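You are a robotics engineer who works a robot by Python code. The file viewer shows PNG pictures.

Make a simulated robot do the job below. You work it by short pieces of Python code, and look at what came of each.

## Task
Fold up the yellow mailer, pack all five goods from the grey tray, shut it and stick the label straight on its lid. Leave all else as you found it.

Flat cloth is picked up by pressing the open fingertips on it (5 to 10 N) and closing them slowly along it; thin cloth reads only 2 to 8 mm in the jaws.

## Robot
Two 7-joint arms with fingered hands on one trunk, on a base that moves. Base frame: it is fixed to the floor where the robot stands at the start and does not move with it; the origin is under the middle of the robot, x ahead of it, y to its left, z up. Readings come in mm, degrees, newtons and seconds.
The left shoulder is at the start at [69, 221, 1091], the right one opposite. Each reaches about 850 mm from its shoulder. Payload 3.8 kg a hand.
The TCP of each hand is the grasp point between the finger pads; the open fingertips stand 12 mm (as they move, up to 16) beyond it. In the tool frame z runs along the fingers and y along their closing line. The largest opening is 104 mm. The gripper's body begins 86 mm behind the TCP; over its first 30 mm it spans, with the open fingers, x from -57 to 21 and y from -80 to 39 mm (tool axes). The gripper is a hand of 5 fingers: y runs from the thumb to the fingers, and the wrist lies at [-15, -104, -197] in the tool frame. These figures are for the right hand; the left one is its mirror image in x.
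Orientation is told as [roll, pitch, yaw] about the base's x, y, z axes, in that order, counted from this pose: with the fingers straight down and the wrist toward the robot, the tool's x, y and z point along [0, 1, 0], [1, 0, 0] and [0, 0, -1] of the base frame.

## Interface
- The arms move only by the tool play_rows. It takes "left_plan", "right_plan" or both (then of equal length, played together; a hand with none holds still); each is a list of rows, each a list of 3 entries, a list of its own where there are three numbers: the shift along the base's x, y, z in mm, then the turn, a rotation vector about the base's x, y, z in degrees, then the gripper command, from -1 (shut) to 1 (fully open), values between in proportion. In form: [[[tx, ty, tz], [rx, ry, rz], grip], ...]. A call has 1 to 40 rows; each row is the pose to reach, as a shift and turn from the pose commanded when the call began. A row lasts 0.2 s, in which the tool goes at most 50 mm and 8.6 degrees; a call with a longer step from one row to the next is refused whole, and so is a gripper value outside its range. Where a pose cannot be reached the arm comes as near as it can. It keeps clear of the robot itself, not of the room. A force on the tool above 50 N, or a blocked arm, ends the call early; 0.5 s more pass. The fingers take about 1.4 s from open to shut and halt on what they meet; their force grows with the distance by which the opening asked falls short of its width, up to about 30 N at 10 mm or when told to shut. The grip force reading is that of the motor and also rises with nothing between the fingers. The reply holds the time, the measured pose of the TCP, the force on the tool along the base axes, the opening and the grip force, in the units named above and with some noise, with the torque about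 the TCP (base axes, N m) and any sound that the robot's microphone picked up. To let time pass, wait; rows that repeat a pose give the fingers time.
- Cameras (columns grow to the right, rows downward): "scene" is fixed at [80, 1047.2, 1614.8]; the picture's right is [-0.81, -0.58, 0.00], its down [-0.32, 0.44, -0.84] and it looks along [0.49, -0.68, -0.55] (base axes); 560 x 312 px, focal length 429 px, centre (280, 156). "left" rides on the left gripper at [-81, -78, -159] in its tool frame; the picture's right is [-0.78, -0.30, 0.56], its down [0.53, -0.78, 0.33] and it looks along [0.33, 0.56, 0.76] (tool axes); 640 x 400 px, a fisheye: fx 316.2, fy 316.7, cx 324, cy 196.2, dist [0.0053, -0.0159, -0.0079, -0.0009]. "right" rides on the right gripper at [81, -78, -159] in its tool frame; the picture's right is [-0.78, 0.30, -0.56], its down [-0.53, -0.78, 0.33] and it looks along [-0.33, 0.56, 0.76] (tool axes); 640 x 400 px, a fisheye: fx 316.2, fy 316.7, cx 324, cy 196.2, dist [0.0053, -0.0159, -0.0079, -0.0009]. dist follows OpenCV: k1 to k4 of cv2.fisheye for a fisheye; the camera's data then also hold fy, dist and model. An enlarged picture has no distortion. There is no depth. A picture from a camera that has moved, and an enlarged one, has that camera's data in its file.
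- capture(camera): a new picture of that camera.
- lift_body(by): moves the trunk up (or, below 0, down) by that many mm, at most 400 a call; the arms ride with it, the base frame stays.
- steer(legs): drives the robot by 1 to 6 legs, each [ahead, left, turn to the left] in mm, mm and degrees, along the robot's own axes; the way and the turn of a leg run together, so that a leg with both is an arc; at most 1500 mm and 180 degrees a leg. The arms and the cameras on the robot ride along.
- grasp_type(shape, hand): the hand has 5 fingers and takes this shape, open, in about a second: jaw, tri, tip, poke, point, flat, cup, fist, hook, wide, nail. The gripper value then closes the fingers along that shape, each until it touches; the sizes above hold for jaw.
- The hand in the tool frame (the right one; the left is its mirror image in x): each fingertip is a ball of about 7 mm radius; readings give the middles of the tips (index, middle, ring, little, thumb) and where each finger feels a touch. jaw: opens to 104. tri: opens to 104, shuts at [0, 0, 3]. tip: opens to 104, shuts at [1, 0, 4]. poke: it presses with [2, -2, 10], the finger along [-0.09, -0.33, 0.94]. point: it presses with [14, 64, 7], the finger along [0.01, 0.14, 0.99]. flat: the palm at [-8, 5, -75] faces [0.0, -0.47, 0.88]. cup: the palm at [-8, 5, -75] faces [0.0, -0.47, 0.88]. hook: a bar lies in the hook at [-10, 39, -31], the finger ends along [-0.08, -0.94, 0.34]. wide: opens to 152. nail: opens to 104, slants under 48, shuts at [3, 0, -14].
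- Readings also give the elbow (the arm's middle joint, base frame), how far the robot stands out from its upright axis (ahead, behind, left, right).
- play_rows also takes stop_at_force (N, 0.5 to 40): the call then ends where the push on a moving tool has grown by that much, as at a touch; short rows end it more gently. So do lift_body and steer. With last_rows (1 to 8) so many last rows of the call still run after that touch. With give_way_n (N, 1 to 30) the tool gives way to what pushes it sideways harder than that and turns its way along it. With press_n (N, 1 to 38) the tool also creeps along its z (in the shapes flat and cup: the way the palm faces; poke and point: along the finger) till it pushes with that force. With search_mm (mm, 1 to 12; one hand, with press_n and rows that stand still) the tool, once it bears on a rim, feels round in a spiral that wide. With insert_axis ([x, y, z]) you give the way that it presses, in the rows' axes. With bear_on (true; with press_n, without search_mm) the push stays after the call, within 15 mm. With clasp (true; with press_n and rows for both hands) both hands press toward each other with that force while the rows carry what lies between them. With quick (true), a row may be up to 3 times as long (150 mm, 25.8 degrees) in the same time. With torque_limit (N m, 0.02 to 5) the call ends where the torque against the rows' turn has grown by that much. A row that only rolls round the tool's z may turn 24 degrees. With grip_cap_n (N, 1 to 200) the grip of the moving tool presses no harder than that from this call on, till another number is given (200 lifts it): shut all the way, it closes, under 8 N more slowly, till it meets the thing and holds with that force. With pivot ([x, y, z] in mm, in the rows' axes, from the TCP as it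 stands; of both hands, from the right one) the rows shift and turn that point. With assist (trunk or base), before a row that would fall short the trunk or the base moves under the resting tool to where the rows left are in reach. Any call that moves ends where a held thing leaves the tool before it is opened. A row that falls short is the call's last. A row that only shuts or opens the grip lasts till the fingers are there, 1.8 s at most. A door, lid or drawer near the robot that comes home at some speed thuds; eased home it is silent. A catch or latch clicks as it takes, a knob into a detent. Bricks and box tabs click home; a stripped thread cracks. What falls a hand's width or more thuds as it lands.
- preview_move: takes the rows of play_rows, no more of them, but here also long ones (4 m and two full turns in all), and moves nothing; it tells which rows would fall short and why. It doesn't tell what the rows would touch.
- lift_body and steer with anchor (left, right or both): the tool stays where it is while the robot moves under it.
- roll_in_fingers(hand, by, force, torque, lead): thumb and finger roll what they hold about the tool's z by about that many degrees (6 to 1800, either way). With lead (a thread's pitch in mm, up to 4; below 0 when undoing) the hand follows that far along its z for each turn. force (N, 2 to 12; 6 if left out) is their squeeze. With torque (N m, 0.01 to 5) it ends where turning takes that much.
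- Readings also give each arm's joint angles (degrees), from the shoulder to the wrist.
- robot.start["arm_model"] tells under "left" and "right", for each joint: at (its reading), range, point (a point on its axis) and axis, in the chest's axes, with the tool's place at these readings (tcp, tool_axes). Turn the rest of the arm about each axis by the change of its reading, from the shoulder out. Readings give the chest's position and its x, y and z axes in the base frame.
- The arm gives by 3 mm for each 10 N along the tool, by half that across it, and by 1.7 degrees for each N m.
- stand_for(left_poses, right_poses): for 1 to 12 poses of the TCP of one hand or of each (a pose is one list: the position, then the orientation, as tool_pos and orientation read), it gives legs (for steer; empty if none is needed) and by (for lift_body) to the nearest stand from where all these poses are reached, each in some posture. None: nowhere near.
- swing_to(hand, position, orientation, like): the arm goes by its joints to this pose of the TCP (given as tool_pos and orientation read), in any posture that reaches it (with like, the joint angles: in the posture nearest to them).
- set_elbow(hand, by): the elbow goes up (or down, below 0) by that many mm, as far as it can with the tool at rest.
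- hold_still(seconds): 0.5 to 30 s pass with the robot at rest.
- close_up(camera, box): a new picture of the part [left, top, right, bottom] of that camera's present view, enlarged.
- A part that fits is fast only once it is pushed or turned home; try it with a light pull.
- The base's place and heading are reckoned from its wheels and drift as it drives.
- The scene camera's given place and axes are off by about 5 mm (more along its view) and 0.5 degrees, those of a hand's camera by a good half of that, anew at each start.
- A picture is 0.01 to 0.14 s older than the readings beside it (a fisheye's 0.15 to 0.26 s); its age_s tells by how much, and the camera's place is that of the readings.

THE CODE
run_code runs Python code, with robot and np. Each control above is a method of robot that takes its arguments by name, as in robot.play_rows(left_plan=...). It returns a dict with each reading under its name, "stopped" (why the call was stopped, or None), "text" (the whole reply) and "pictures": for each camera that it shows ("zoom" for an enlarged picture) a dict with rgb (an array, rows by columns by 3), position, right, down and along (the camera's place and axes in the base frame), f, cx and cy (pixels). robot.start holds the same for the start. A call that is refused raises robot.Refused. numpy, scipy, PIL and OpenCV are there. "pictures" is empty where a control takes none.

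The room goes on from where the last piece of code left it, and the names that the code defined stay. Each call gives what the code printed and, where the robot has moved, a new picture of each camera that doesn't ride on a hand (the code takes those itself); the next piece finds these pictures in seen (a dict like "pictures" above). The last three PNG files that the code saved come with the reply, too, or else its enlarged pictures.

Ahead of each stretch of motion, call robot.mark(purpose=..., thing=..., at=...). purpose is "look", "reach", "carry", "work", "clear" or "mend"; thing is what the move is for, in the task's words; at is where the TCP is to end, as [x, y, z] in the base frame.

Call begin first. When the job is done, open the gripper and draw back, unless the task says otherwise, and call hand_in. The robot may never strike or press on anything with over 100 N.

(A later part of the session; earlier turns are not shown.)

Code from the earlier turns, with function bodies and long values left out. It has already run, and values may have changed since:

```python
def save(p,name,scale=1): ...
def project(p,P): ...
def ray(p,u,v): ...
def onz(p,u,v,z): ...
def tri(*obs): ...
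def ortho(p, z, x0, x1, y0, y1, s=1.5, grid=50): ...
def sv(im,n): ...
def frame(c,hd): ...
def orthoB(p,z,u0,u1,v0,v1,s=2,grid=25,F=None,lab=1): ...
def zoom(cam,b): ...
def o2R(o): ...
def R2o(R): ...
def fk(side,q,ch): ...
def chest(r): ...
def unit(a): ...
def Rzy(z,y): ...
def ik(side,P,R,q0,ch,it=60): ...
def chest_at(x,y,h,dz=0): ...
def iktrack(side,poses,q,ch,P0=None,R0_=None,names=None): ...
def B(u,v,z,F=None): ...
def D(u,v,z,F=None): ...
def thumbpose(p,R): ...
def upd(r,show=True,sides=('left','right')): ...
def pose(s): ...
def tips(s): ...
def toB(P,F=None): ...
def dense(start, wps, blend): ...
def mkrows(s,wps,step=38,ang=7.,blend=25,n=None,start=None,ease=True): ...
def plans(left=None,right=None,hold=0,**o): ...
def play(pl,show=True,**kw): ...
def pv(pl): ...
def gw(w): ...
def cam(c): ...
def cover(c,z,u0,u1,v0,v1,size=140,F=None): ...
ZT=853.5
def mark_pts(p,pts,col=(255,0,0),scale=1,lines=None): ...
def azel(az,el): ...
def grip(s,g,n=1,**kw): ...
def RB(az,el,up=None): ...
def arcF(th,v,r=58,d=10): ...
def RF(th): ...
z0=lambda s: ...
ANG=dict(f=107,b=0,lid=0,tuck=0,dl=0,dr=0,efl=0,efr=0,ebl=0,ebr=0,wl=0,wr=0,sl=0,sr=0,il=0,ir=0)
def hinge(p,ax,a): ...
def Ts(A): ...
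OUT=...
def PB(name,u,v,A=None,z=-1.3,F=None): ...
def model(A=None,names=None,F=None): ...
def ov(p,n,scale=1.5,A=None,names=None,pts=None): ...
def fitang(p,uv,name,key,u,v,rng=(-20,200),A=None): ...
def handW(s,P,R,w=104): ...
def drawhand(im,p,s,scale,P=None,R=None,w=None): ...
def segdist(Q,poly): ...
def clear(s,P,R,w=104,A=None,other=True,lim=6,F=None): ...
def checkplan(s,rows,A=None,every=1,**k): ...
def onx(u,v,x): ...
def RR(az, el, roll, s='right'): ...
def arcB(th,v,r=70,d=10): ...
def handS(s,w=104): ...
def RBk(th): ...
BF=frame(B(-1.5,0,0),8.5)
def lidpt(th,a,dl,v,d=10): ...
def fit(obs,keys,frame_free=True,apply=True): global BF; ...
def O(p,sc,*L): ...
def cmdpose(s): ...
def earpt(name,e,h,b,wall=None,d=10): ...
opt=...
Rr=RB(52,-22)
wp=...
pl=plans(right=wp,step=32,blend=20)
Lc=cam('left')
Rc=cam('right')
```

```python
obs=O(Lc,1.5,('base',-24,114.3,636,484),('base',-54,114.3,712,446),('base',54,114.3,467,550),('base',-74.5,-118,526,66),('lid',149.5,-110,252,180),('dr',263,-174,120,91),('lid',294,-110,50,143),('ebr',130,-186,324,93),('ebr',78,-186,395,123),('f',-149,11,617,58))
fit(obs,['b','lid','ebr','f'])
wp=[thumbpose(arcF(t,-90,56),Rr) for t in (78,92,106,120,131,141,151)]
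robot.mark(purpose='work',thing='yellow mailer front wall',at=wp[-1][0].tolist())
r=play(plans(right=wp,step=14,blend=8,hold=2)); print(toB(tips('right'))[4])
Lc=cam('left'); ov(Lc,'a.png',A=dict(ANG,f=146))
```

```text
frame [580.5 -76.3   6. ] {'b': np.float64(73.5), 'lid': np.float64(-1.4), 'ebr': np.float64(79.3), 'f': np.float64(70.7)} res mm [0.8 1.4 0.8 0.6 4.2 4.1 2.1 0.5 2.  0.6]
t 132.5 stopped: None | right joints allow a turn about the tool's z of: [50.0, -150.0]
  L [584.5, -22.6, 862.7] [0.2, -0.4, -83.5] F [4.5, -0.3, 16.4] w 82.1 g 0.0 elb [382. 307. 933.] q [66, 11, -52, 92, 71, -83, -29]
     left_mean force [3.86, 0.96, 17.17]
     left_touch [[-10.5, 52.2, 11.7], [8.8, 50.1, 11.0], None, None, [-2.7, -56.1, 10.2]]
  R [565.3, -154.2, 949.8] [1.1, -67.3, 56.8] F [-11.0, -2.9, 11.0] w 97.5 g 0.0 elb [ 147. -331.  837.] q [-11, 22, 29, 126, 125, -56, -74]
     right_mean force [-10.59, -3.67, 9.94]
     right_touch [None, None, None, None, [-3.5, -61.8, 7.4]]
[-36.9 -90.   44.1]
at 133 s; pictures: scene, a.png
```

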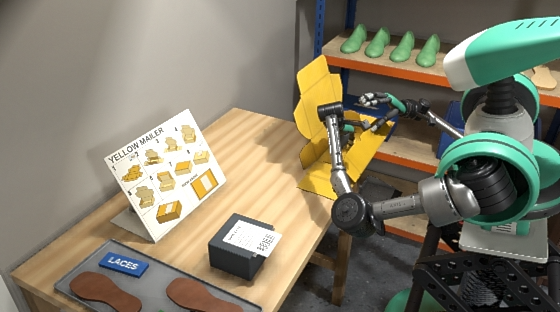

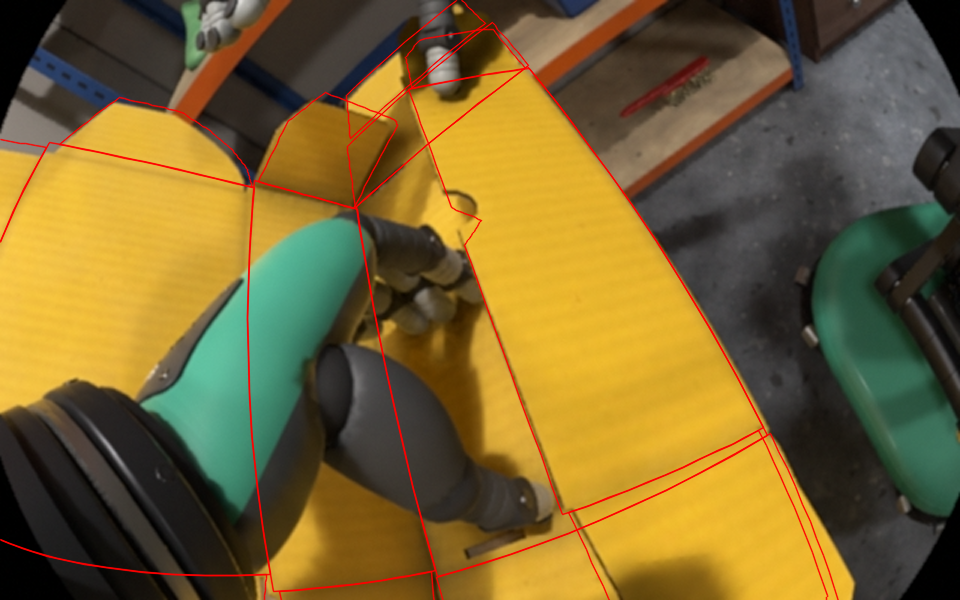

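```python
wp=[thumbpose(arcF(t,-90-(130-t)*.3,56),Rr) for t in (130,110,92)]+[thumbpose(B(-100,-132,48),RB(56,-24)),thumbpose(B(-100,-171,34),RB(60,-26))]
robot.mark(purpose='reach',thing='yellow mailer front right ear',at=wp[-1][0].tolist())
r=play(plans(right=wp,step=24,blend=12))
Lc=cam('left');Rc=cam('right'); ANG['f']=77
ov(Lc,'a.png')
for opt in ([(0,60,-26,0),(30,62,-28,5),(60,66,-30,10),(90,72,-32,18),(115,80,-33,26),(140,88,-34,34)],):
    for e,az,el,ro in opt:
        p,A=earpt('efr',e,33,54,wall=77+5*np.cos(np.radians(e)))
        print(e,toB(p),clear('right',*thumbpose(p,RR(az,el,ro)),A=A,lim=10))
```

```text
t 134.7 stopped: None | right joints allow a turn about the tool's z of: [70.0, -130.0]
  L [584.9, -22.9, 862.7] [0.0, -0.5, -83.8] F [1.1, 1.0, 17.6] w 82.2 g 0.8 elb [380. 304. 936.] q [66, 11, -52, 92, 71, -83, -29]
     left_touch [[-11.1, 52.4, 10.5], [9.3, 50.0, 9.9], None, None, [-2.6, -55.9, 9.6]]
  R [513.5, -233.6, 935.6] [-1.8, -64.9, 67.4] F [0.8, -0.2, -0.6] w 102.2 g 0.1 elb [ 129. -352.  856.] q [-16, 24, 43, 118, 136, -77, -76]
0 [ -87.7 -171.    30.2] ['efr:th0 -1']
30 [ -60.2 -168.1   34.3] ['efr:th0 -1']
60 [ -38.8 -151.5   38.9] ['efr:th0 -1']
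90 [ -29.3 -125.7   43. ] ['efr:th0 -1']
115 [ -32.3 -102.1   44.3] ['efr:th0 -1']
140 [-44.5 -81.2  42.3] ['efr:th0 -0']
at 135 s; pictures: scene, a.png
```

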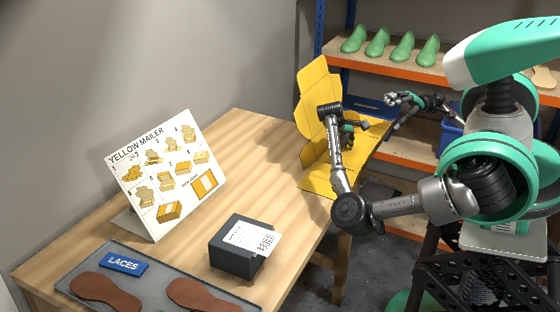

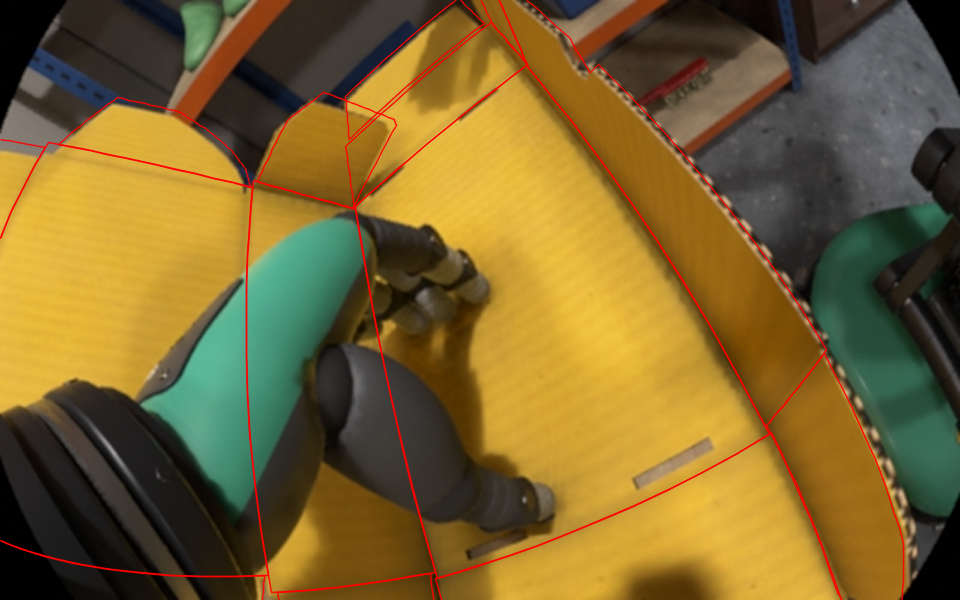

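```python
obs=O(Lc,1.5,('base',-24,114.3,636,483),('base',-54,114.3,711,443),('base',54,114.3,469,553),('base',-74.5,-118,519,67),('lid',149.5,-110,247,186),('dr',263,-174,116,104),('lid',294,-110,48,153),('ebr',130,-186,318,98),('ebr',78,-186,388,127),('f',-149,11,596,66),('base',-54,-114.3,497,86),('base',24,-114.3,404,167))
fit(obs,['b','lid','ebr','f'])
opt=[(-4,60,-26,0),(15,61,-27,2),(35,62,-28,5),(60,66,-30,10),(85,71,-32,16),(105,77,-33,23),(125,83,-34,29),(141,88,-34,34)]
wp=[]
for e,az,el,ro in opt:
    p,A=earpt('efr',e,31,54,wall=ANG['f']+(5*np.cos(np.radians(e)) if e>0 else 0),d=9); wp.append(thumbpose(p,RR(az,el,ro)))
pl=plans(right=wp,step=14,blend=6,hold=1)
robot.mark(purpose='work',thing='yellow mailer front right ear',at=wp[-1][0].tolist())
r=play(pl); print(toB(tips('right'))[4])
Lc=cam('left');Rc=cam('right'); ov(Rc,'a.png',A=dict(ANG,efr=140)); ov(Lc,'b.png',A=dict(ANG,efr=140))
```

```text
frame [582.  -78.1   6.9] {'b': np.float64(72.6), 'lid': np.float64(-1.7), 'ebr': np.float64(82.5), 'f': np.float64(75.4)} res mm [0.9 1.1 0.5 1.4 3.8 1.7 1.6 0.2 3.5 2.  2.4 0.3]
t 137.8 stopped: None | right joints allow a turn about the tool's z of: [230.0, -140.0]
  L [584.9, -23.0, 862.7] [0.0, -0.5, -83.8] F [0.4, 0.6, 18.5] w 82.2 g 0.6 elb [383. 306. 936.] q [66, 11, -52, 92, 71, -83, -29]
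     left_touch [[-10.5, 52.6, 11.7], [8.2, 49.1, 11.8], None, None, [-2.4, -56.4, 9.6]]
  R [574.8, -133.3, 936.6] [40.0, -43.1, 44.5] F [1.2, -0.7, 0.3] w 97.9 g 0.1 elb [ 235. -426.  905.] q [0, 49, 15, 113, 132, -60, -44]
     right_touch [None, None, None, None, [3.6, -67.2, 7.3]]
[-46.6 -78.   42.9]
at 138 s; pictures: scene, a.png, b.png
```

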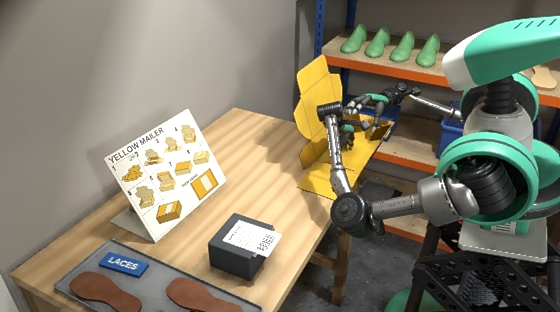

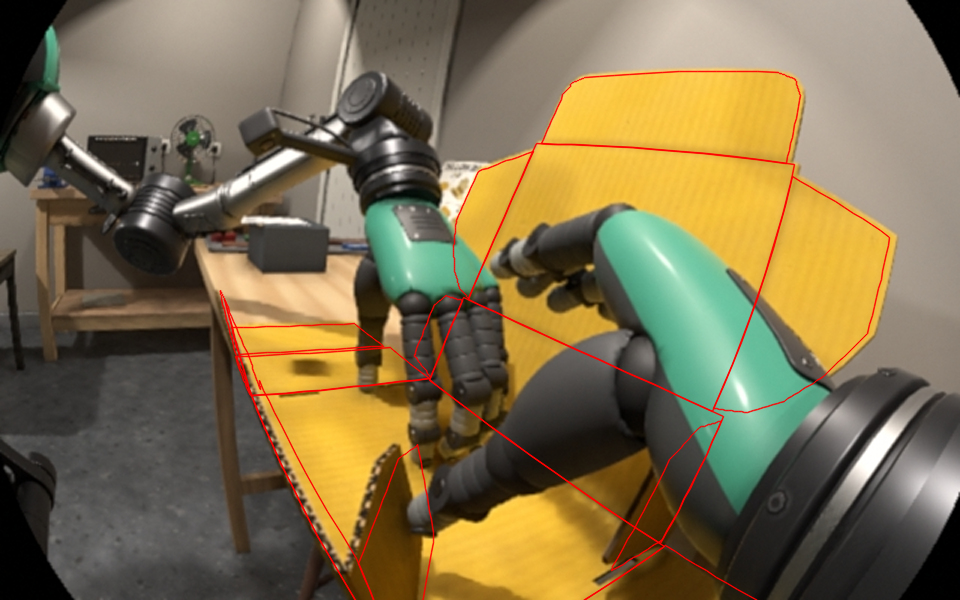

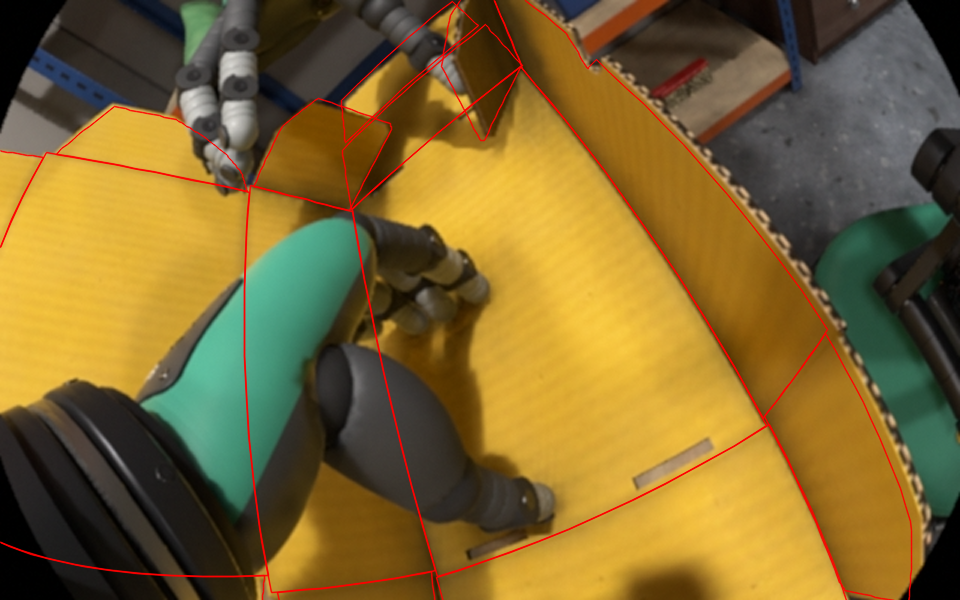

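```python
ANG.update(efr=80)
def pclear(s,P,R,w,A,name,parts=None):
    X,r,N=handW(s,P,R,w); c,U,V=BF
    if parts: 
        m=np.array([n.startswith(parts) for n in N]); X,r=X[m],r[m]
    Q=np.stack([(X-c)@U,(X-c)@V,X[:,2]-ZT,np.ones(len(X))],1)@np.linalg.inv(Ts(A)[name]).T
    return (np.hypot(segdist(Q[:,:2],np.array(OUT[name],float)),Q[:,2]+1.3)-r-1.3).min()
def sideA(n,w,ph): 
    A=dict(ANG); A['w'+n]=w; A['s'+n]=ph/2; A['i'+n]=ph/2; return A
def rollpose(s,w,ph,sd,az,el,op,u=4,ro=0):
    n=s[0]; sg=1 if n=='l' else -1; A=sideA(n,w,ph); R=RR(az*-sg,el,ro,s)
    ref=np.array([11*sg,op/2+7,4]); p0=PB('i'+n,u,sg*(202+sd),A); nrm=PB('i'+n,u,sg*(202+sd),A,z=-2.3)-p0
    d=30
    while d>5 and pclear(s,p0+nrm*d-R@ref,R,op,A,'i'+n,('i','m','r','l'))>.3: d-=.5
    return p0+nrm*d-R@ref,R,gw(op),A
SEQ=[(0,0,52,42,-6,104,-20),(20,0,54,50,-6,104,-15),(40,0,56,60,-6,104,-10),(60,0,58,72,-6,104,-4),(78,0,61,83,-6,104,1),(92,3,63,90,-7,104,4),(95,22,62,90,-15,104,4),(95,45,60,90,-27,102,4),(94,70,57,90,-42,96,4),(92,95,55,90,-58,80,4),(90,120,54,90,-74,62,4),(90,145,52,90,-86,42,4),(90,165,50,90,-90,24,4)]
for w,ph,sd,az,el,op,u in SEQ:
    P,R,g,A=rollpose('right',w,ph,sd,az,el,op,u)
    print(w,ph,'mid',toB(P+R@np.array([-11,op/2+7,4])),'th',toB(P+R@np.array([0,-op/2-7,2])),'wr',np.round(P+R@np.array([-15,-104,-197])),clear('right',P,R,op,A,lim=8))
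```

```text
0 0 mid [ -20.  -254.   -17.8] th [ -38.  -255.4 -134.9] wr [ 453. -499.  695.] ['ir:m2 0']
20 0 mid [ -15.  -252.1   33.5] th [ -32.6 -256.   -83.7] wr [ 482. -514.  746.] ['ir:i0 -0']
40 0 mid [ -10.  -235.    76.3] th [ -26.7 -241.9  -40.8] wr [ 519. -514.  789.] ['ir:i0 0']
60 0 mid [  -4.  -201.7  113.2] th [ -18.9 -211.9   -4. ] wr [ 564. -492.  826.] ['ir:i0 0']
78 0 mid [   1.  -160.5  136.3] th [ -11.7 -173.4   19.1] wr [ 606. -454.  849.] ['ir:i0 0']
92 3 mid [   4.  -120.5  144.2] th [  -7.  -136.8   27.3] wr [ 631. -414.  860.] ['efr:th0 -0', 'ir:m0 0']
95 22 mid [  4.  -91.6 139.5] th [  -7.  -124.1   26. ] wr [ 629. -403.  888.] ['efr:th1 -4', 'wr:th0 -3', 'ir:i0 0']
95 45 mid [  4.  -70.4 125.2] th [  -7.  -124.9   22.7] wr [ 629. -398.  926.] ['efr:th1 -5', 'wr:th0 -3', 'ir:i0 0']
94 70 mid [  4.  -58.6 103.5] th [  -7.  -133.7   23.1] wr [ 628. -389.  973.] ['efr:th0 -4', 'wr:th0 6', 'ir:i0 0']
92 95 mid [  4.  -57.1  80.8] th [  -7.  -137.9   32.7] wr [ 625. -367. 1025.] ['efr:th0 1', 'ir:i0 0']
90 120 mid [  4.  -63.5  58.5] th [  -7.  -137.1   39.5] wr [ 621. -331. 1066.] ['efr:th0 2', 'wr:th0 8', 'ir:m0 0']
90 145 mid [  4.  -77.1  39.1] th [  -7.  -133.1   37.2] wr [ 617. -298. 1084.] ['efr:th0 -1', 'wr:th0 4', 'ir:i0 0']
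90 165 mid [  4.  -92.4  29.5] th [  -7.  -130.4   31.5] wr [ 616. -291. 1084.] ['efr:th0 -3', 'wr:th0 1', 'ir:i0 0']
at 138 s; pictures: none, as the robot has not moved
```

```python
P0s,R0s,_,_=rollpose('right',0,0,52,42,-6,104,-20)
wp=[thumbpose(B(-31,-102,44),RR(80,-32,26)),thumbpose(B(-28,-145,44),RR(70,-28,16)),thumbpose(B(-75,-200,50),RR(56,-20,6)),thumbpose(B(-135,-235,-10),RR(46,-12,0)),(P0s+D(-98,-5,12),R0s),(P0s+D(-70,-3,-8),R0s),(P0s+D(0,0,-5),R0s)]
pl=plans(right=wp,step=38,blend=22); pv(pl); checkplan('right',pl['right_plan'],lim=8)
```

```text
rows 15 every row is in reach
right fingertips at the last pose, as now bent (base frame): [[580.0, -324.0, 830.0], [594.0, -334.0, 831.0], [605.0, -348.0, 831.0], [603.0, -373.0, 831.0], [576.0, -338.0, 715.0]]
 row 0 ['efr:th2 -0']
 row 1 ['efr:th2 -11']
 row 2 ['efr:th0 -2']
 row 13 ['ir:m2 6']
 row 14 ['ir:m2 5']
at 138 s; pictures: scene
```

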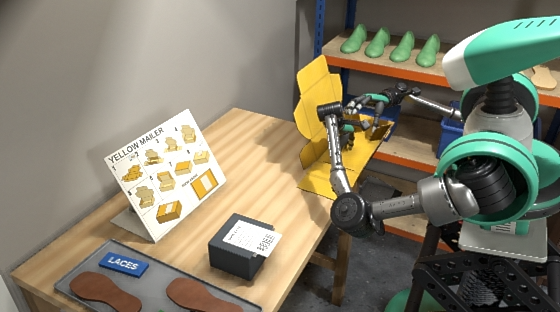

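```python
wp[-2]=(P0s+D(-72,-3,-14),R0s); wp[-1]=(P0s+D(0,0,-9),R0s); wp[-3]=(P0s+D(-100,-5,8),R0s)
pl=plans(right=wp,step=38,blend=22)
robot.mark(purpose='reach',thing='yellow mailer right side wall',at=wp[-1][0].tolist())
r=play(pl); print(toB(tips('right')))
Lc=cam('left');Rc=cam('right'); ov(Rc,'a.png'); ov(Lc,'b.png')
```

```text
t 141.7 stopped: None | right joints allow a turn about the tool's z of: [130.0, -70.0]
  L [584.9, -23.0, 862.7] [0.0, -0.5, -83.8] F [0.9, 1.3, 18.9] w 82.2 g 0.7 elb [383. 306. 936.] q [66, 11, -52, 92, 71, -83, -29]
     left_touch [[-10.8, 52.7, 10.9], [8.5, 48.7, 10.8], None, None, [-3.0, -55.7, 9.8]]
  R [578.4, -332.6, 770.2] [0.4, -83.9, 48.5] F [0.4, -0.1, -0.4] w 99.7 g 0.0 elb [ 223. -304.  819.] q [7, 17, 41, 63, 138, -97, -107]
[[ -30.9 -241.   -26.5]
 [ -19.4 -252.8  -25.3]
 [ -10.6 -268.6  -25.2]
 [ -14.5 -291.9  -24.8]
 [ -38.9 -253.9 -142.4]]
at 142 s; pictures: scene, a.png, b.png
```

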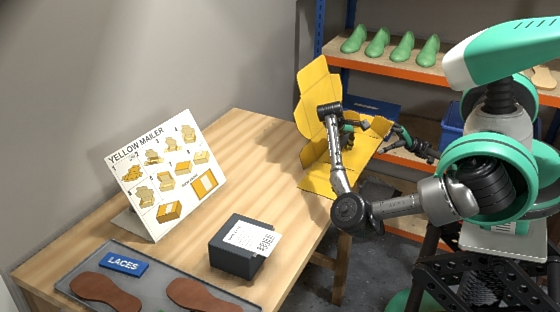

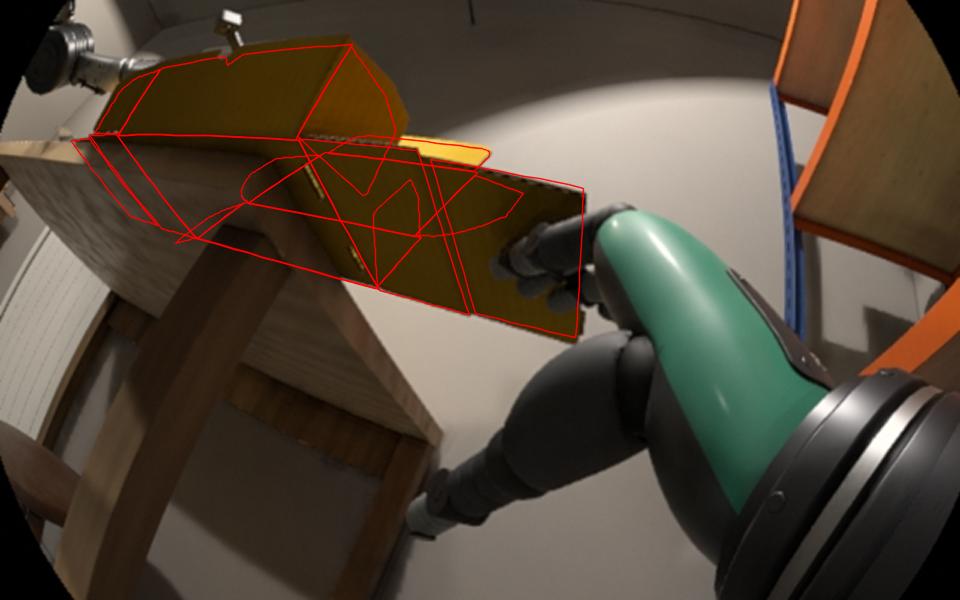

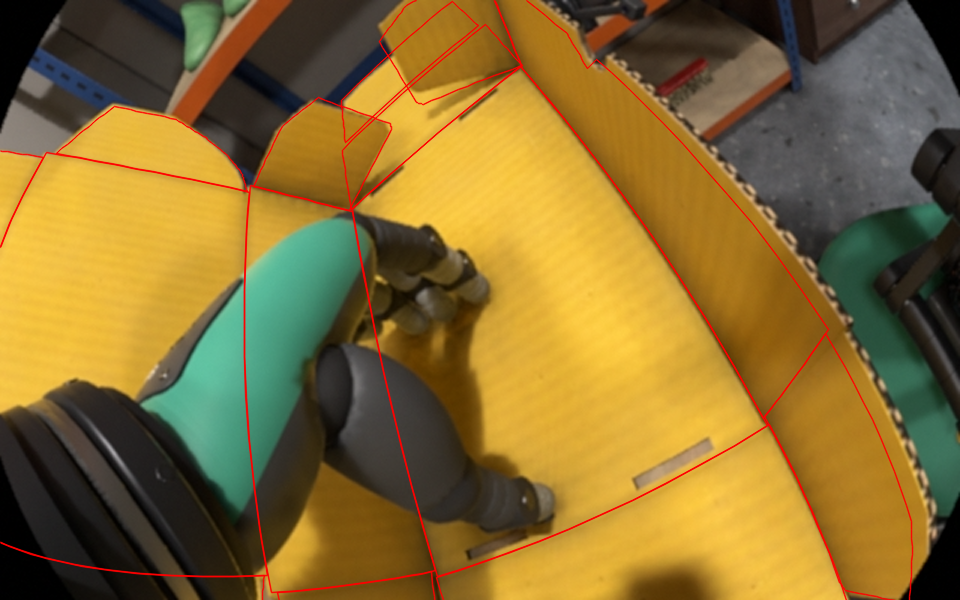

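```python
ANG.update(f=72.5,efr=77)
SEQ=[(0,0,52,42,-6,104,-20),(20,0,54,50,-6,104,-15),(40,0,56,60,-6,104,-10),(58,1,58,71,-7,104,-4),(74,2,61,81,-9,104,1),(88,5,63,90,-12,104,4)]
wp=[rollpose('right',*x)[:3] for x in SEQ]
robot.mark(purpose='work',thing='yellow mailer right side wall',at=wp[-1][0].tolist())
pl=plans(right=wp,step=20,blend=15,hold=2)
r=play(pl); print(toB(tips('right')))
ANG.update(wr=88,sr=2.5,ir=2.5,efr=90,ebr=90)
Lc=cam('left');Rc=cam('right'); ov(Rc,'a.png'); ov(Lc,'b.png')
```

```text
t 144.8 stopped: None | right joints allow a turn about the tool's z of: [250.0, -20.0]
  L [584.9, -23.1, 862.6] [0.0, -0.5, -83.8] F [1.2, 0.7, 17.7] w 82.2 g 1.0 elb [384. 304. 936.] q [66, 11, -52, 92, 71, -83, -29]
     left_mean force [1.08, 0.57, 18.42]
     left_touch [[-11.1, 51.9, 11.3], [9.0, 48.9, 11.3], None, None, [-2.8, -55.6, 10.1]]
  R [593.6, -226.2, 937.6] [-0.3, -77.9, 97.4] F [-0.8, -1.2, 0.0] w 98.3 g 0.1 elb [ 318. -344.  860.] q [26, 31, 17, 74, 143, -106, -74]
     right_mean force [-0.26, -0.06, -0.05]
     right_touch [None, [-6.7, 62.8, 11.4], None, None, None]
[[ -12.3 -133.5  139.1]
 [   3.8 -131.9  140.7]
 [  21.4 -135.8  141.3]
 [  36.3 -154.1  143.6]
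 [  -8.  -159.3   25.8]]
at 145 s; pictures: scene, a.png, b.png
```

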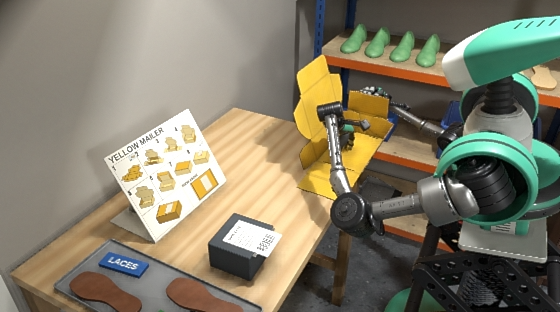

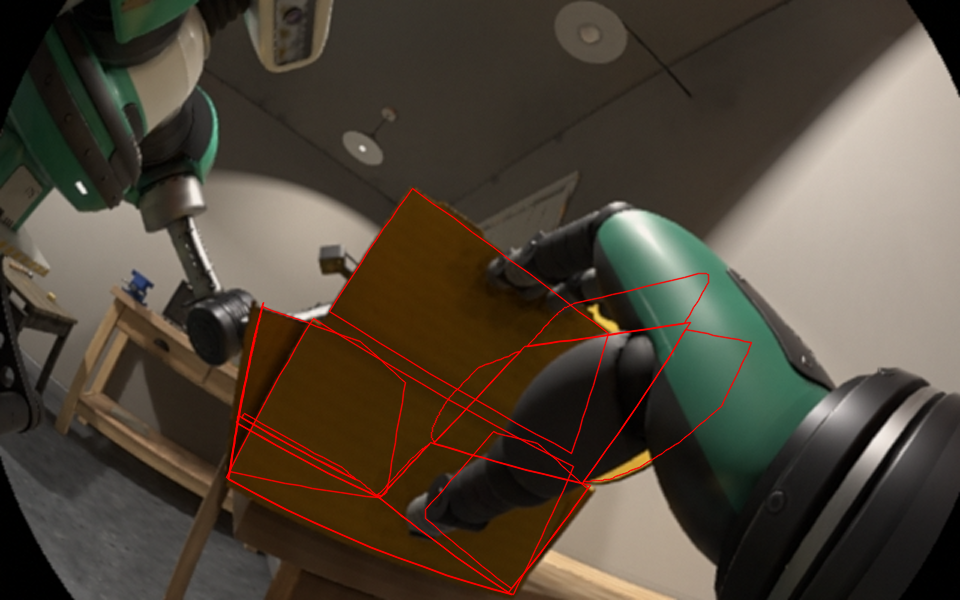

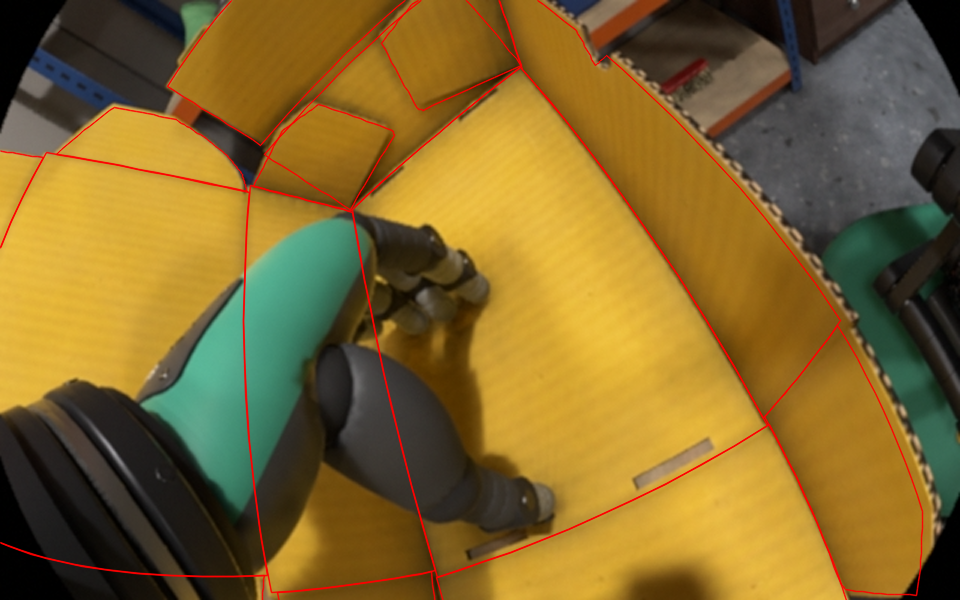

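```python
SEQ=[(91,14,63,90,-16,104,4),(93,28,61,90,-24,104,4),(93,48,59,90,-35,102,4)]
wp=[rollpose('right',*x)[:3] for x in SEQ]
r=play(plans(right=wp,step=14,blend=10,hold=2)); print(toB(tips('right')))
ANG.update(wr=93,sr=24,ir=24)
Lc=cam('left');Rc=cam('right'); ov(Rc,'a.png',names=['wr','ir','f','efr']); ov(Lc,'b.png'); save(Lc,'c.png',1.5)
```

```text
t 146.5 stopped: None | right joints allow a turn about the tool's z of: [270.0, -90.0]
  L [584.9, -23.1, 862.6] [0.0, -0.5, -83.8] F [1.1, 0.6, 18.8] w 82.2 g 0.8 elb [384. 304. 936.] q [66, 11, -52, 92, 71, -83, -29]
     left_mean force [0.9, 0.96, 18.66]
     left_touch [[-11.3, 52.5, 10.6], [8.4, 48.7, 11.6], None, None, [-1.3, -56.1, 10.5]]
  R [586.2, -186.4, 932.9] [-0.3, -55.5, 97.0] F [-0.2, -0.5, 2.2] w 96.5 g 0.1 elb [ 312. -371.  876.] q [24, 37, 13, 89, 130, -99, -70]
     right_mean force [0.29, -0.74, 1.58]
     right_touch [None, [-8.9, 60.3, 10.8], None, None, None]
[[ -14.9  -72.7  125.3]
 [   1.3  -71.2  125.5]
 [  18.9  -74.7  127.5]
 [  33.8  -92.   136.5]
 [ -10.7 -140.3   29.6]]
at 147 s; pictures: scene, a.png, b.png, c.png
```

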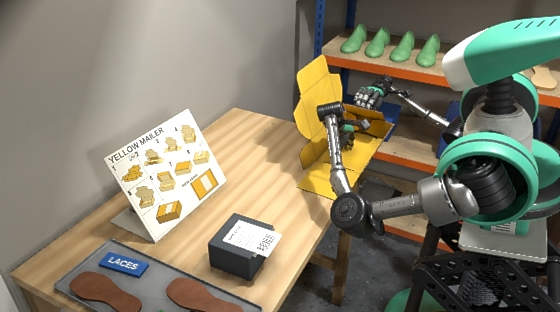

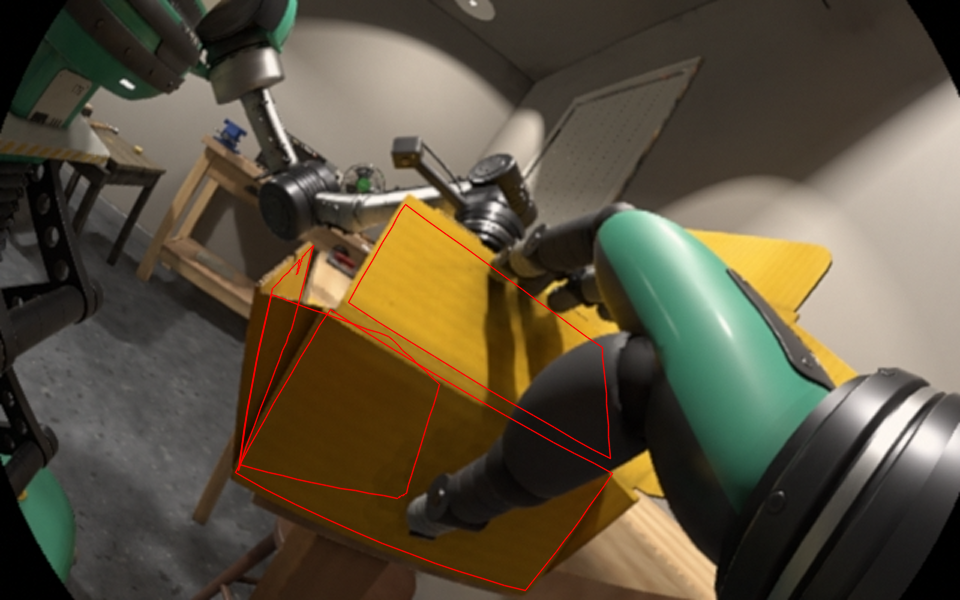

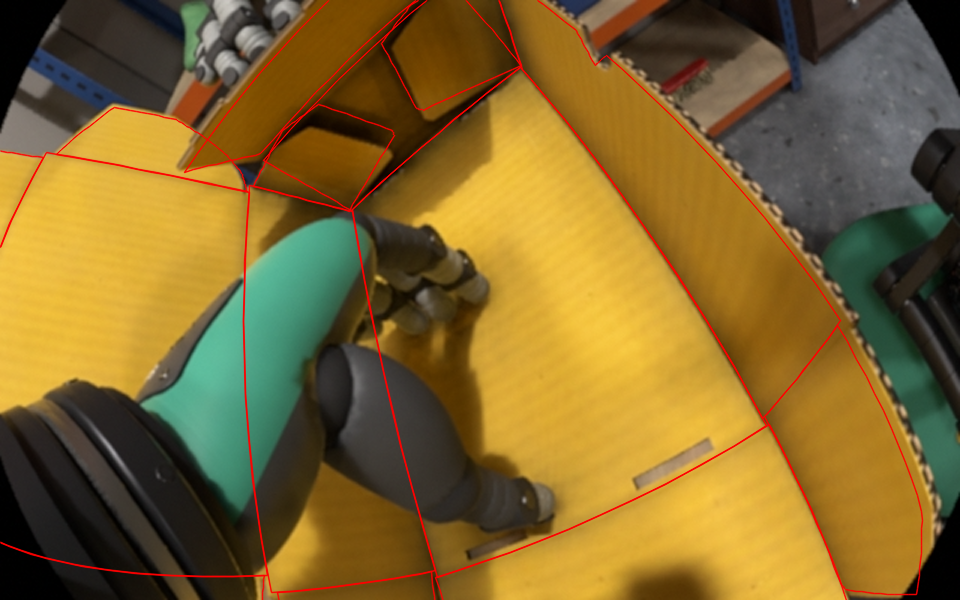

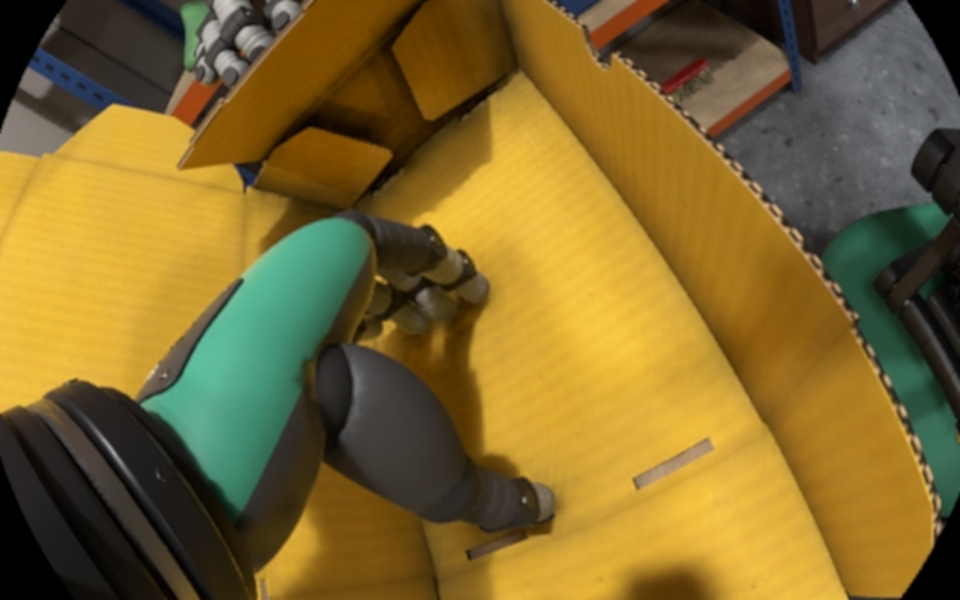

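```python
SEQ=[(93,70,57,90,-46,96,4),(92,95,55,90,-60,80,4),(90,120,54,90,-74,62,4)]
wp=[rollpose('right',*x)[:3] for x in SEQ]
r=play(plans(right=wp,step=14,blend=10,hold=2)); print(toB(tips('right')))
ANG.update(wr=90,sr=60,ir=60)
Lc=cam('left');Rc=cam('right'); ov(Rc,'a.png',names=['wr','ir','f','efr']); ov(Lc,'b.png'); save(Lc,'c.png',1.5)
```

```text
t 148.8 stopped: None | right joints allow a turn about the tool's z of: [210.0, -120.0]
  L [582.9, -22.4, 864.3] [0.2, -0.5, -83.7] F [3.7, -0.7, 17.6] w 82.4 g 0.8 elb [379. 308. 936.] q [66, 11, -52, 92, 71, -83, -29]
     left_mean force [4.17, -0.82, 17.97]
     left_touch [[-9.5, 52.5, 10.8], [9.0, 49.3, 10.6], None, None, [-2.2, -56.4, 10.8]]
  R [586.5, -175.4, 929.1] [-1.8, -20.0, 97.5] F [-1.0, 2.0, 42.8] w 60.6 g 0.1 elb [ 334. -410.  931.] q [33, 51, 1, 102, 111, -96, -61]
     right_mean force [-0.9, 1.92, 44.79]
     right_touch [[8.9, 47.8, 10.4], [-6.7, 46.6, 10.2], [-30.4, 39.0, 7.5], None, None]
[[ -14.2  -53.8   87.8]
 [   3.1  -52.2   90.2]
 [  20.9  -61.7   88.3]
 [  34.3  -71.3   97.6]
 [  -6.6 -125.3   62.2]]
at 149 s; pictures: scene, a.png, b.png, c.png
```

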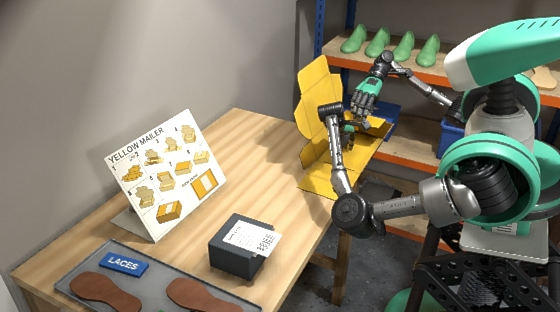

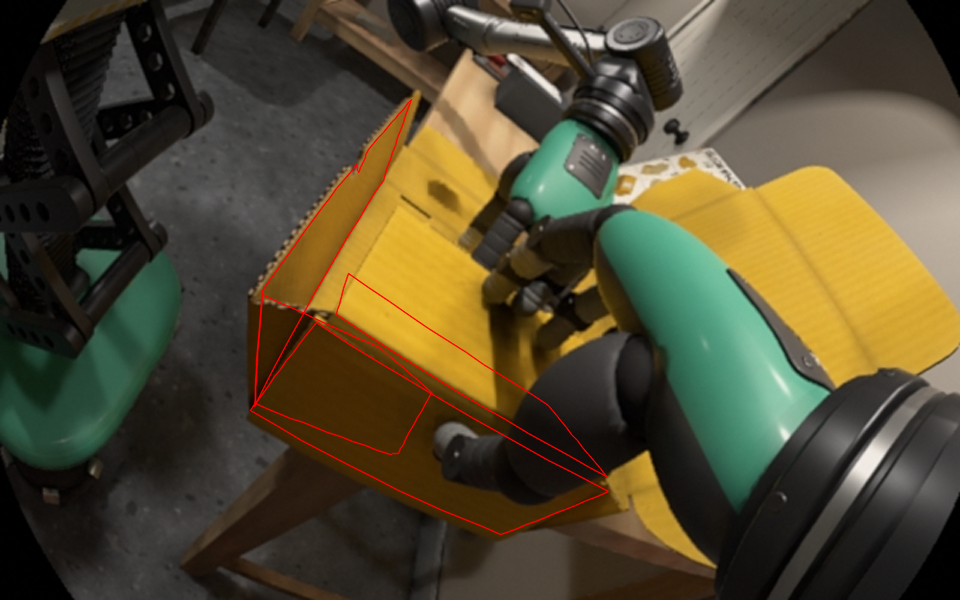

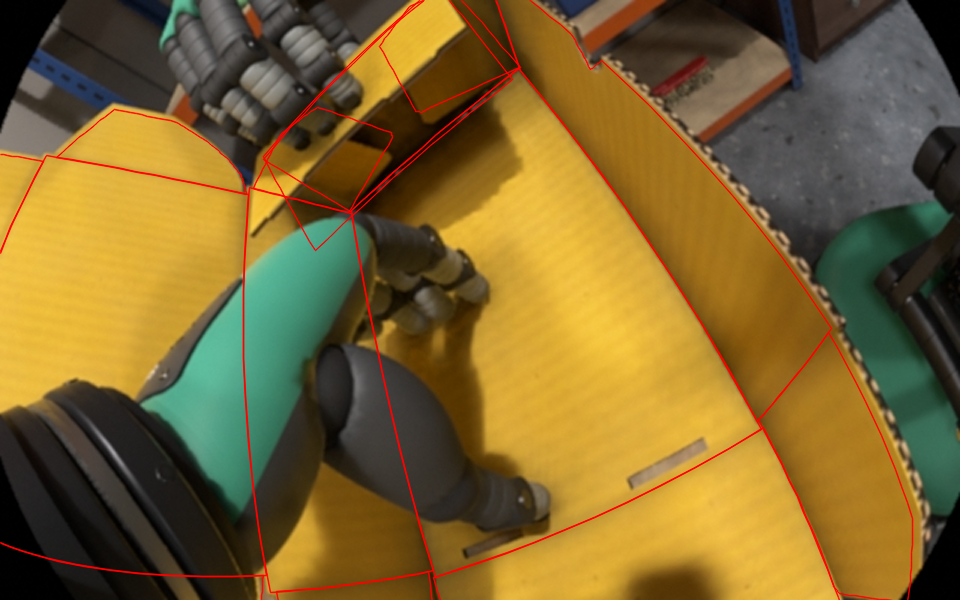

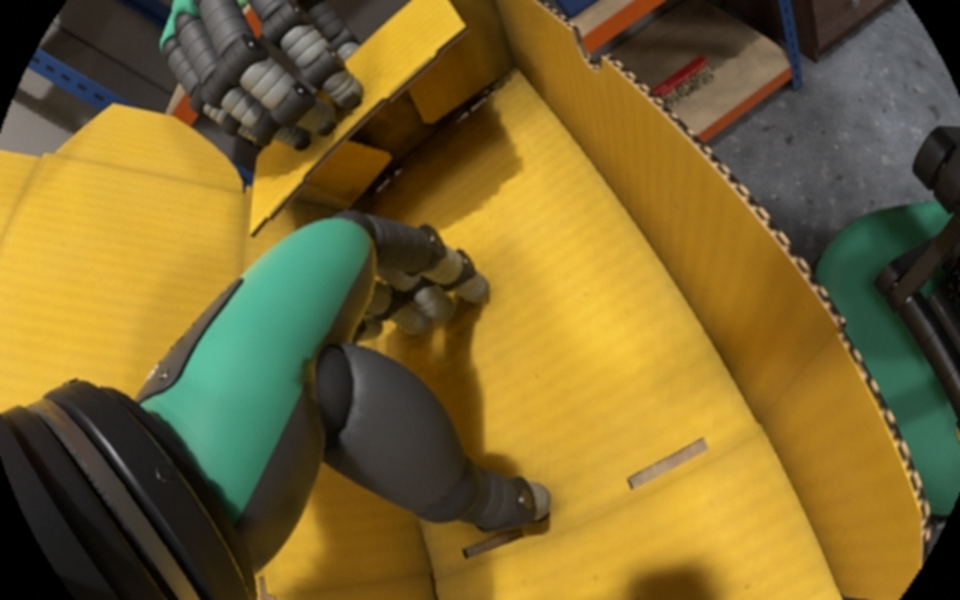

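```python
Pc,Rcm=wp[-1][0],wp[-1][1]
P,R=pose('right'); print(Pc,P)
tg=P+[0,0,4]
rows=mkrows('right',[(tg,R,gw(66))],step=8,start=(Pc,Rcm)); rows+=[rows[-1]]*2
robot.mark(purpose='mend',thing='yellow mailer right side wall',at=tg.tolist())
r=play({'right_plan':rows}); print(toB(tips('right')))
CMDR=(tg,R)
Lc=cam('left');Rc=cam('right'); save(zoom('left',[150,0,370,170]),'a.png',1.5); save(zoom('right',[150,110,340,300]),'b.png',1.5); save(zoom('scene',[290,70,410,200]),'c.png',2)
```

```text
[ 587.18237419 -179.36586093  905.3650559 ] [ 586.5 -175.4  929.1]
t 150.9 stopped: None | right joints allow a turn about the tool's z of: [210.0, -120.0]
  L [585.1, -23.3, 863.2] [0.0, -0.5, -83.9] F [0.6, 2.2, 19.2] w 82.1 g 1.0 elb [382. 306. 934.] q [66, 11, -52, 92, 71, -83, -29]
     left_mean force [0.39, 1.07, 18.56]
     left_touch [[-10.8, 51.9, 11.0], [9.4, 50.3, 11.0], None, None, [-3.5, -55.6, 10.0]]
  R [585.9, -175.0, 937.9] [-2.2, -19.9, 97.3] F [1.0, 2.1, 4.7] w 64.0 g 0.0 elb [ 336. -413.  930.] q [33, 51, 2, 104, 111, -96, -59]
     right_mean force [-0.47, 1.82, 5.1]
     right_touch [None, [-6.9, 36.7, 11.9], None, None, None]
[[ -14.6  -58.5   93.3]
 [   2.8  -59.5   94.1]
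 [  20.3  -58.4   99.1]
 [  34.6  -61.8  111.6]
 [  -7.  -134.1   68.6]]
at 151 s; pictures: scene, a.png, b.png, c.png
```

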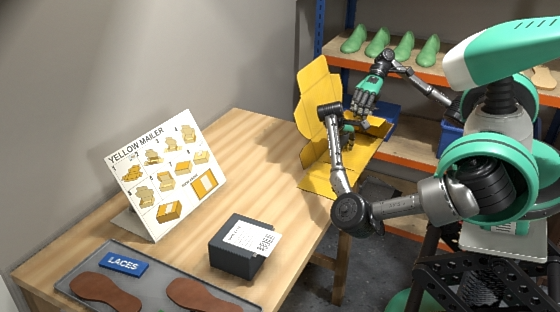

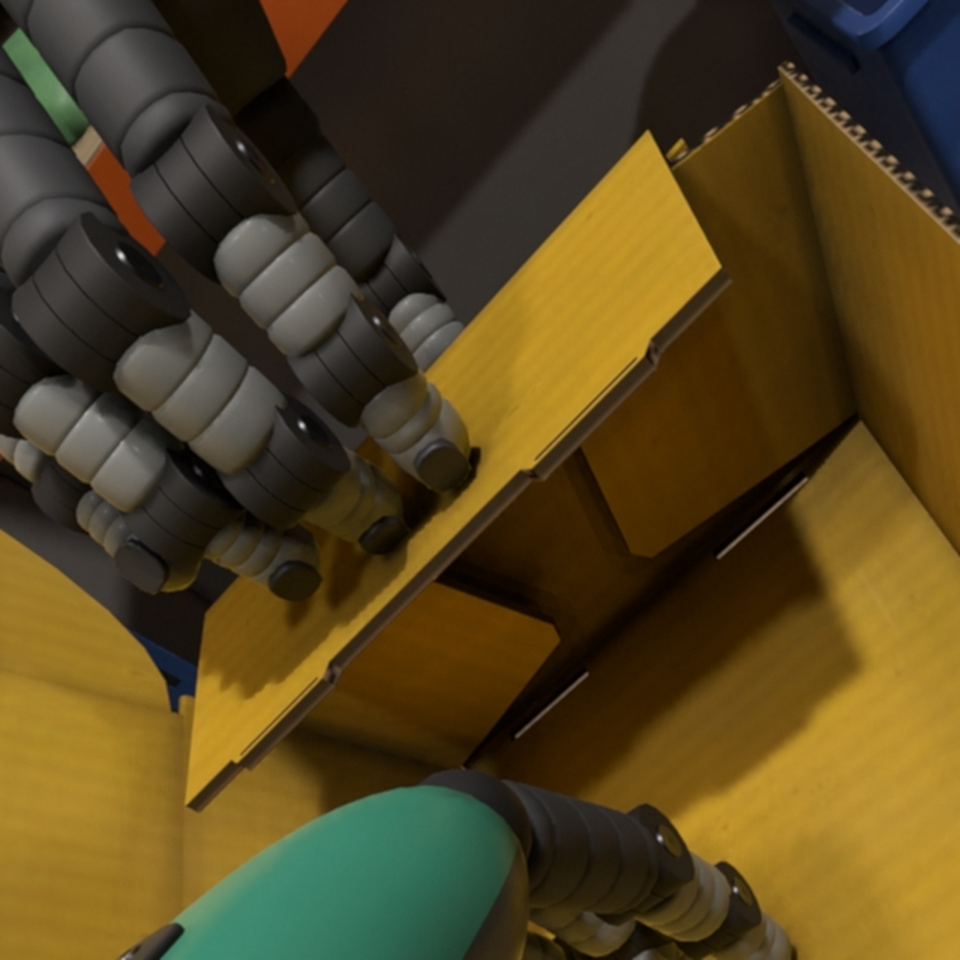

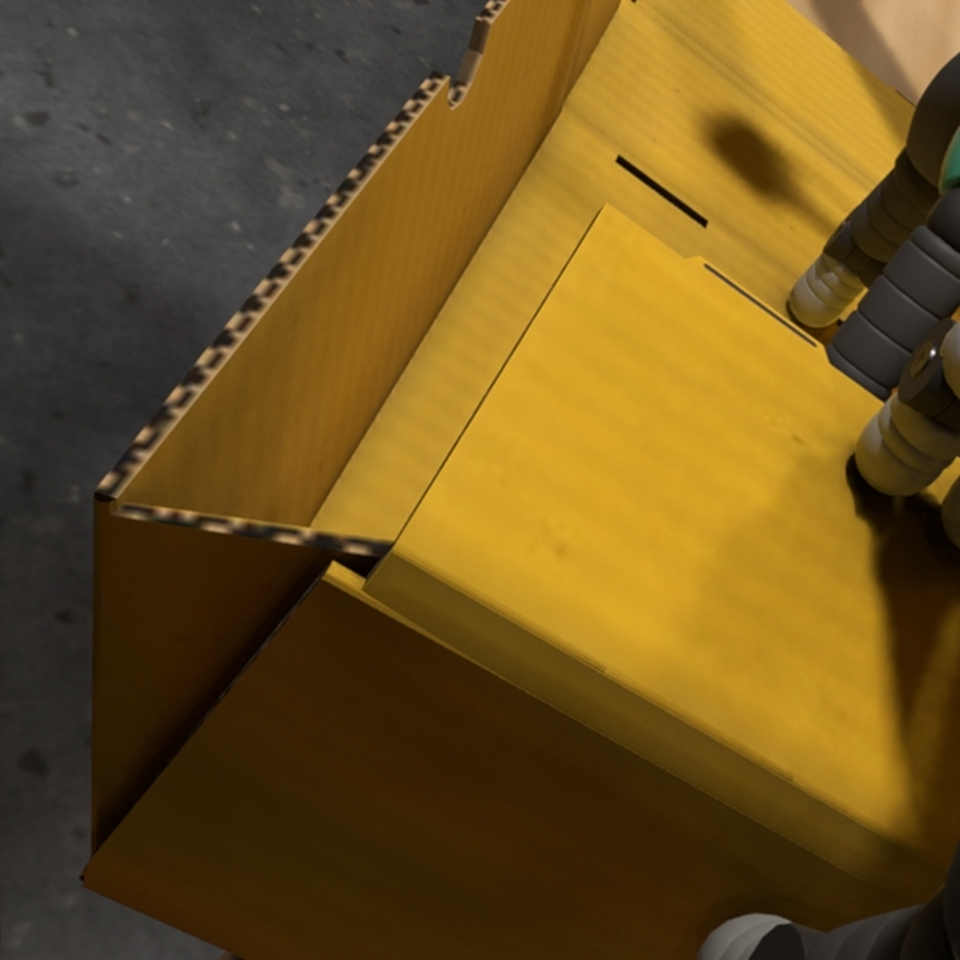

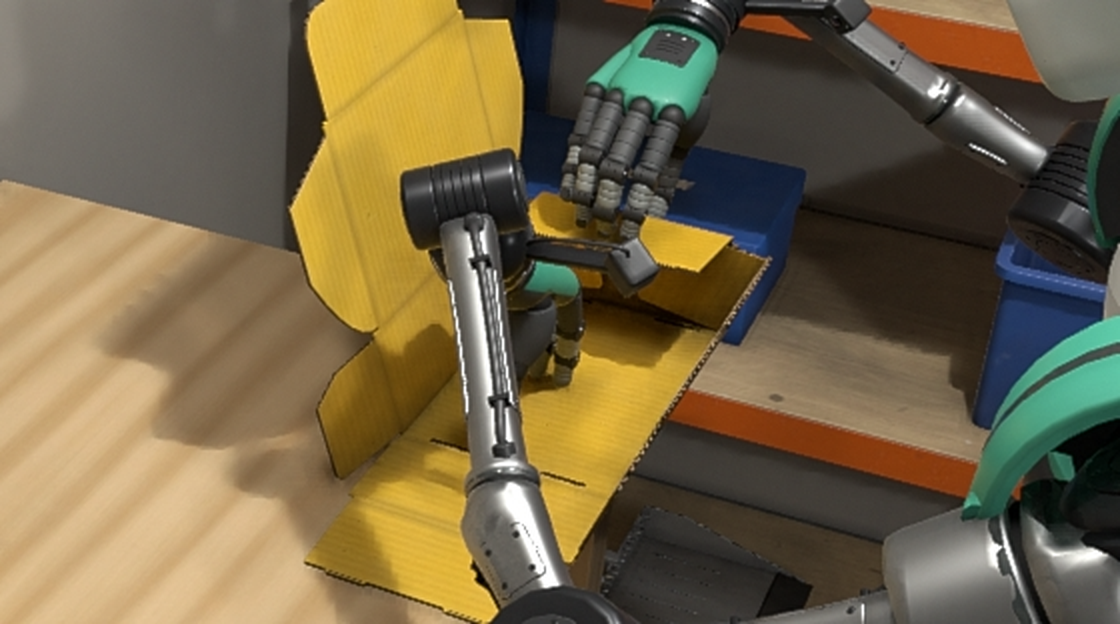

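```python
zl=zoom('left',[150,0,370,170]); zr=zoom('right',[150,110,340,300])
obs=O(zl,1.5,('ir',-68.5,-274.5,728,275,-1.3),('ir',68.5,-274.5,192,805,-1.3),('f',-149,-117,786,72,-1.3),('efr',-79,-185,645,555),('ebr',79,-185,558,634),('base',-54,-114.3,806,482),('base',-24,-114.3,719,556),('base',24,-114.3,586,676),('base',54,-114.3,516,736),('b',149.5,-117,186,703))+O(zr,1.5,('ir',-68.5,-274.5,605,205,-2.6),('f',-149,-117,102,492,-1.3),('wr',-75.5,-196,330,568,-1.3),('base',-54,114.3,618,160),('base',-24,114.3,706,222),('f',-149,-11,442,78,-1.3))
ANG.update(wr=94,sr=45,ir=35,efr=103,ebr=113)
fit(obs,['f','b','wr','sr','ir','efr','ebr'])
ov(zl,'a.png');ov(zr,'b.png')
```

```text
frame [581.5 -78.8   7.3] {'f': np.float64(70.1), 'b': np.float64(70.3), 'wr': np.float64(91.2), 'sr': np.float64(56.9), 'ir': np.float64(26.4), 'efr': np.float64(107.2), 'ebr': np.float64(106.3)} res mm [0.5 1.4 1.5 0.2 0.2 1.6 1.1 1.5 0.7 0.2 1.3 3.1 1.8 0.6 1.2 1.8]
at 151 s; pictures: a.png, b.png
```

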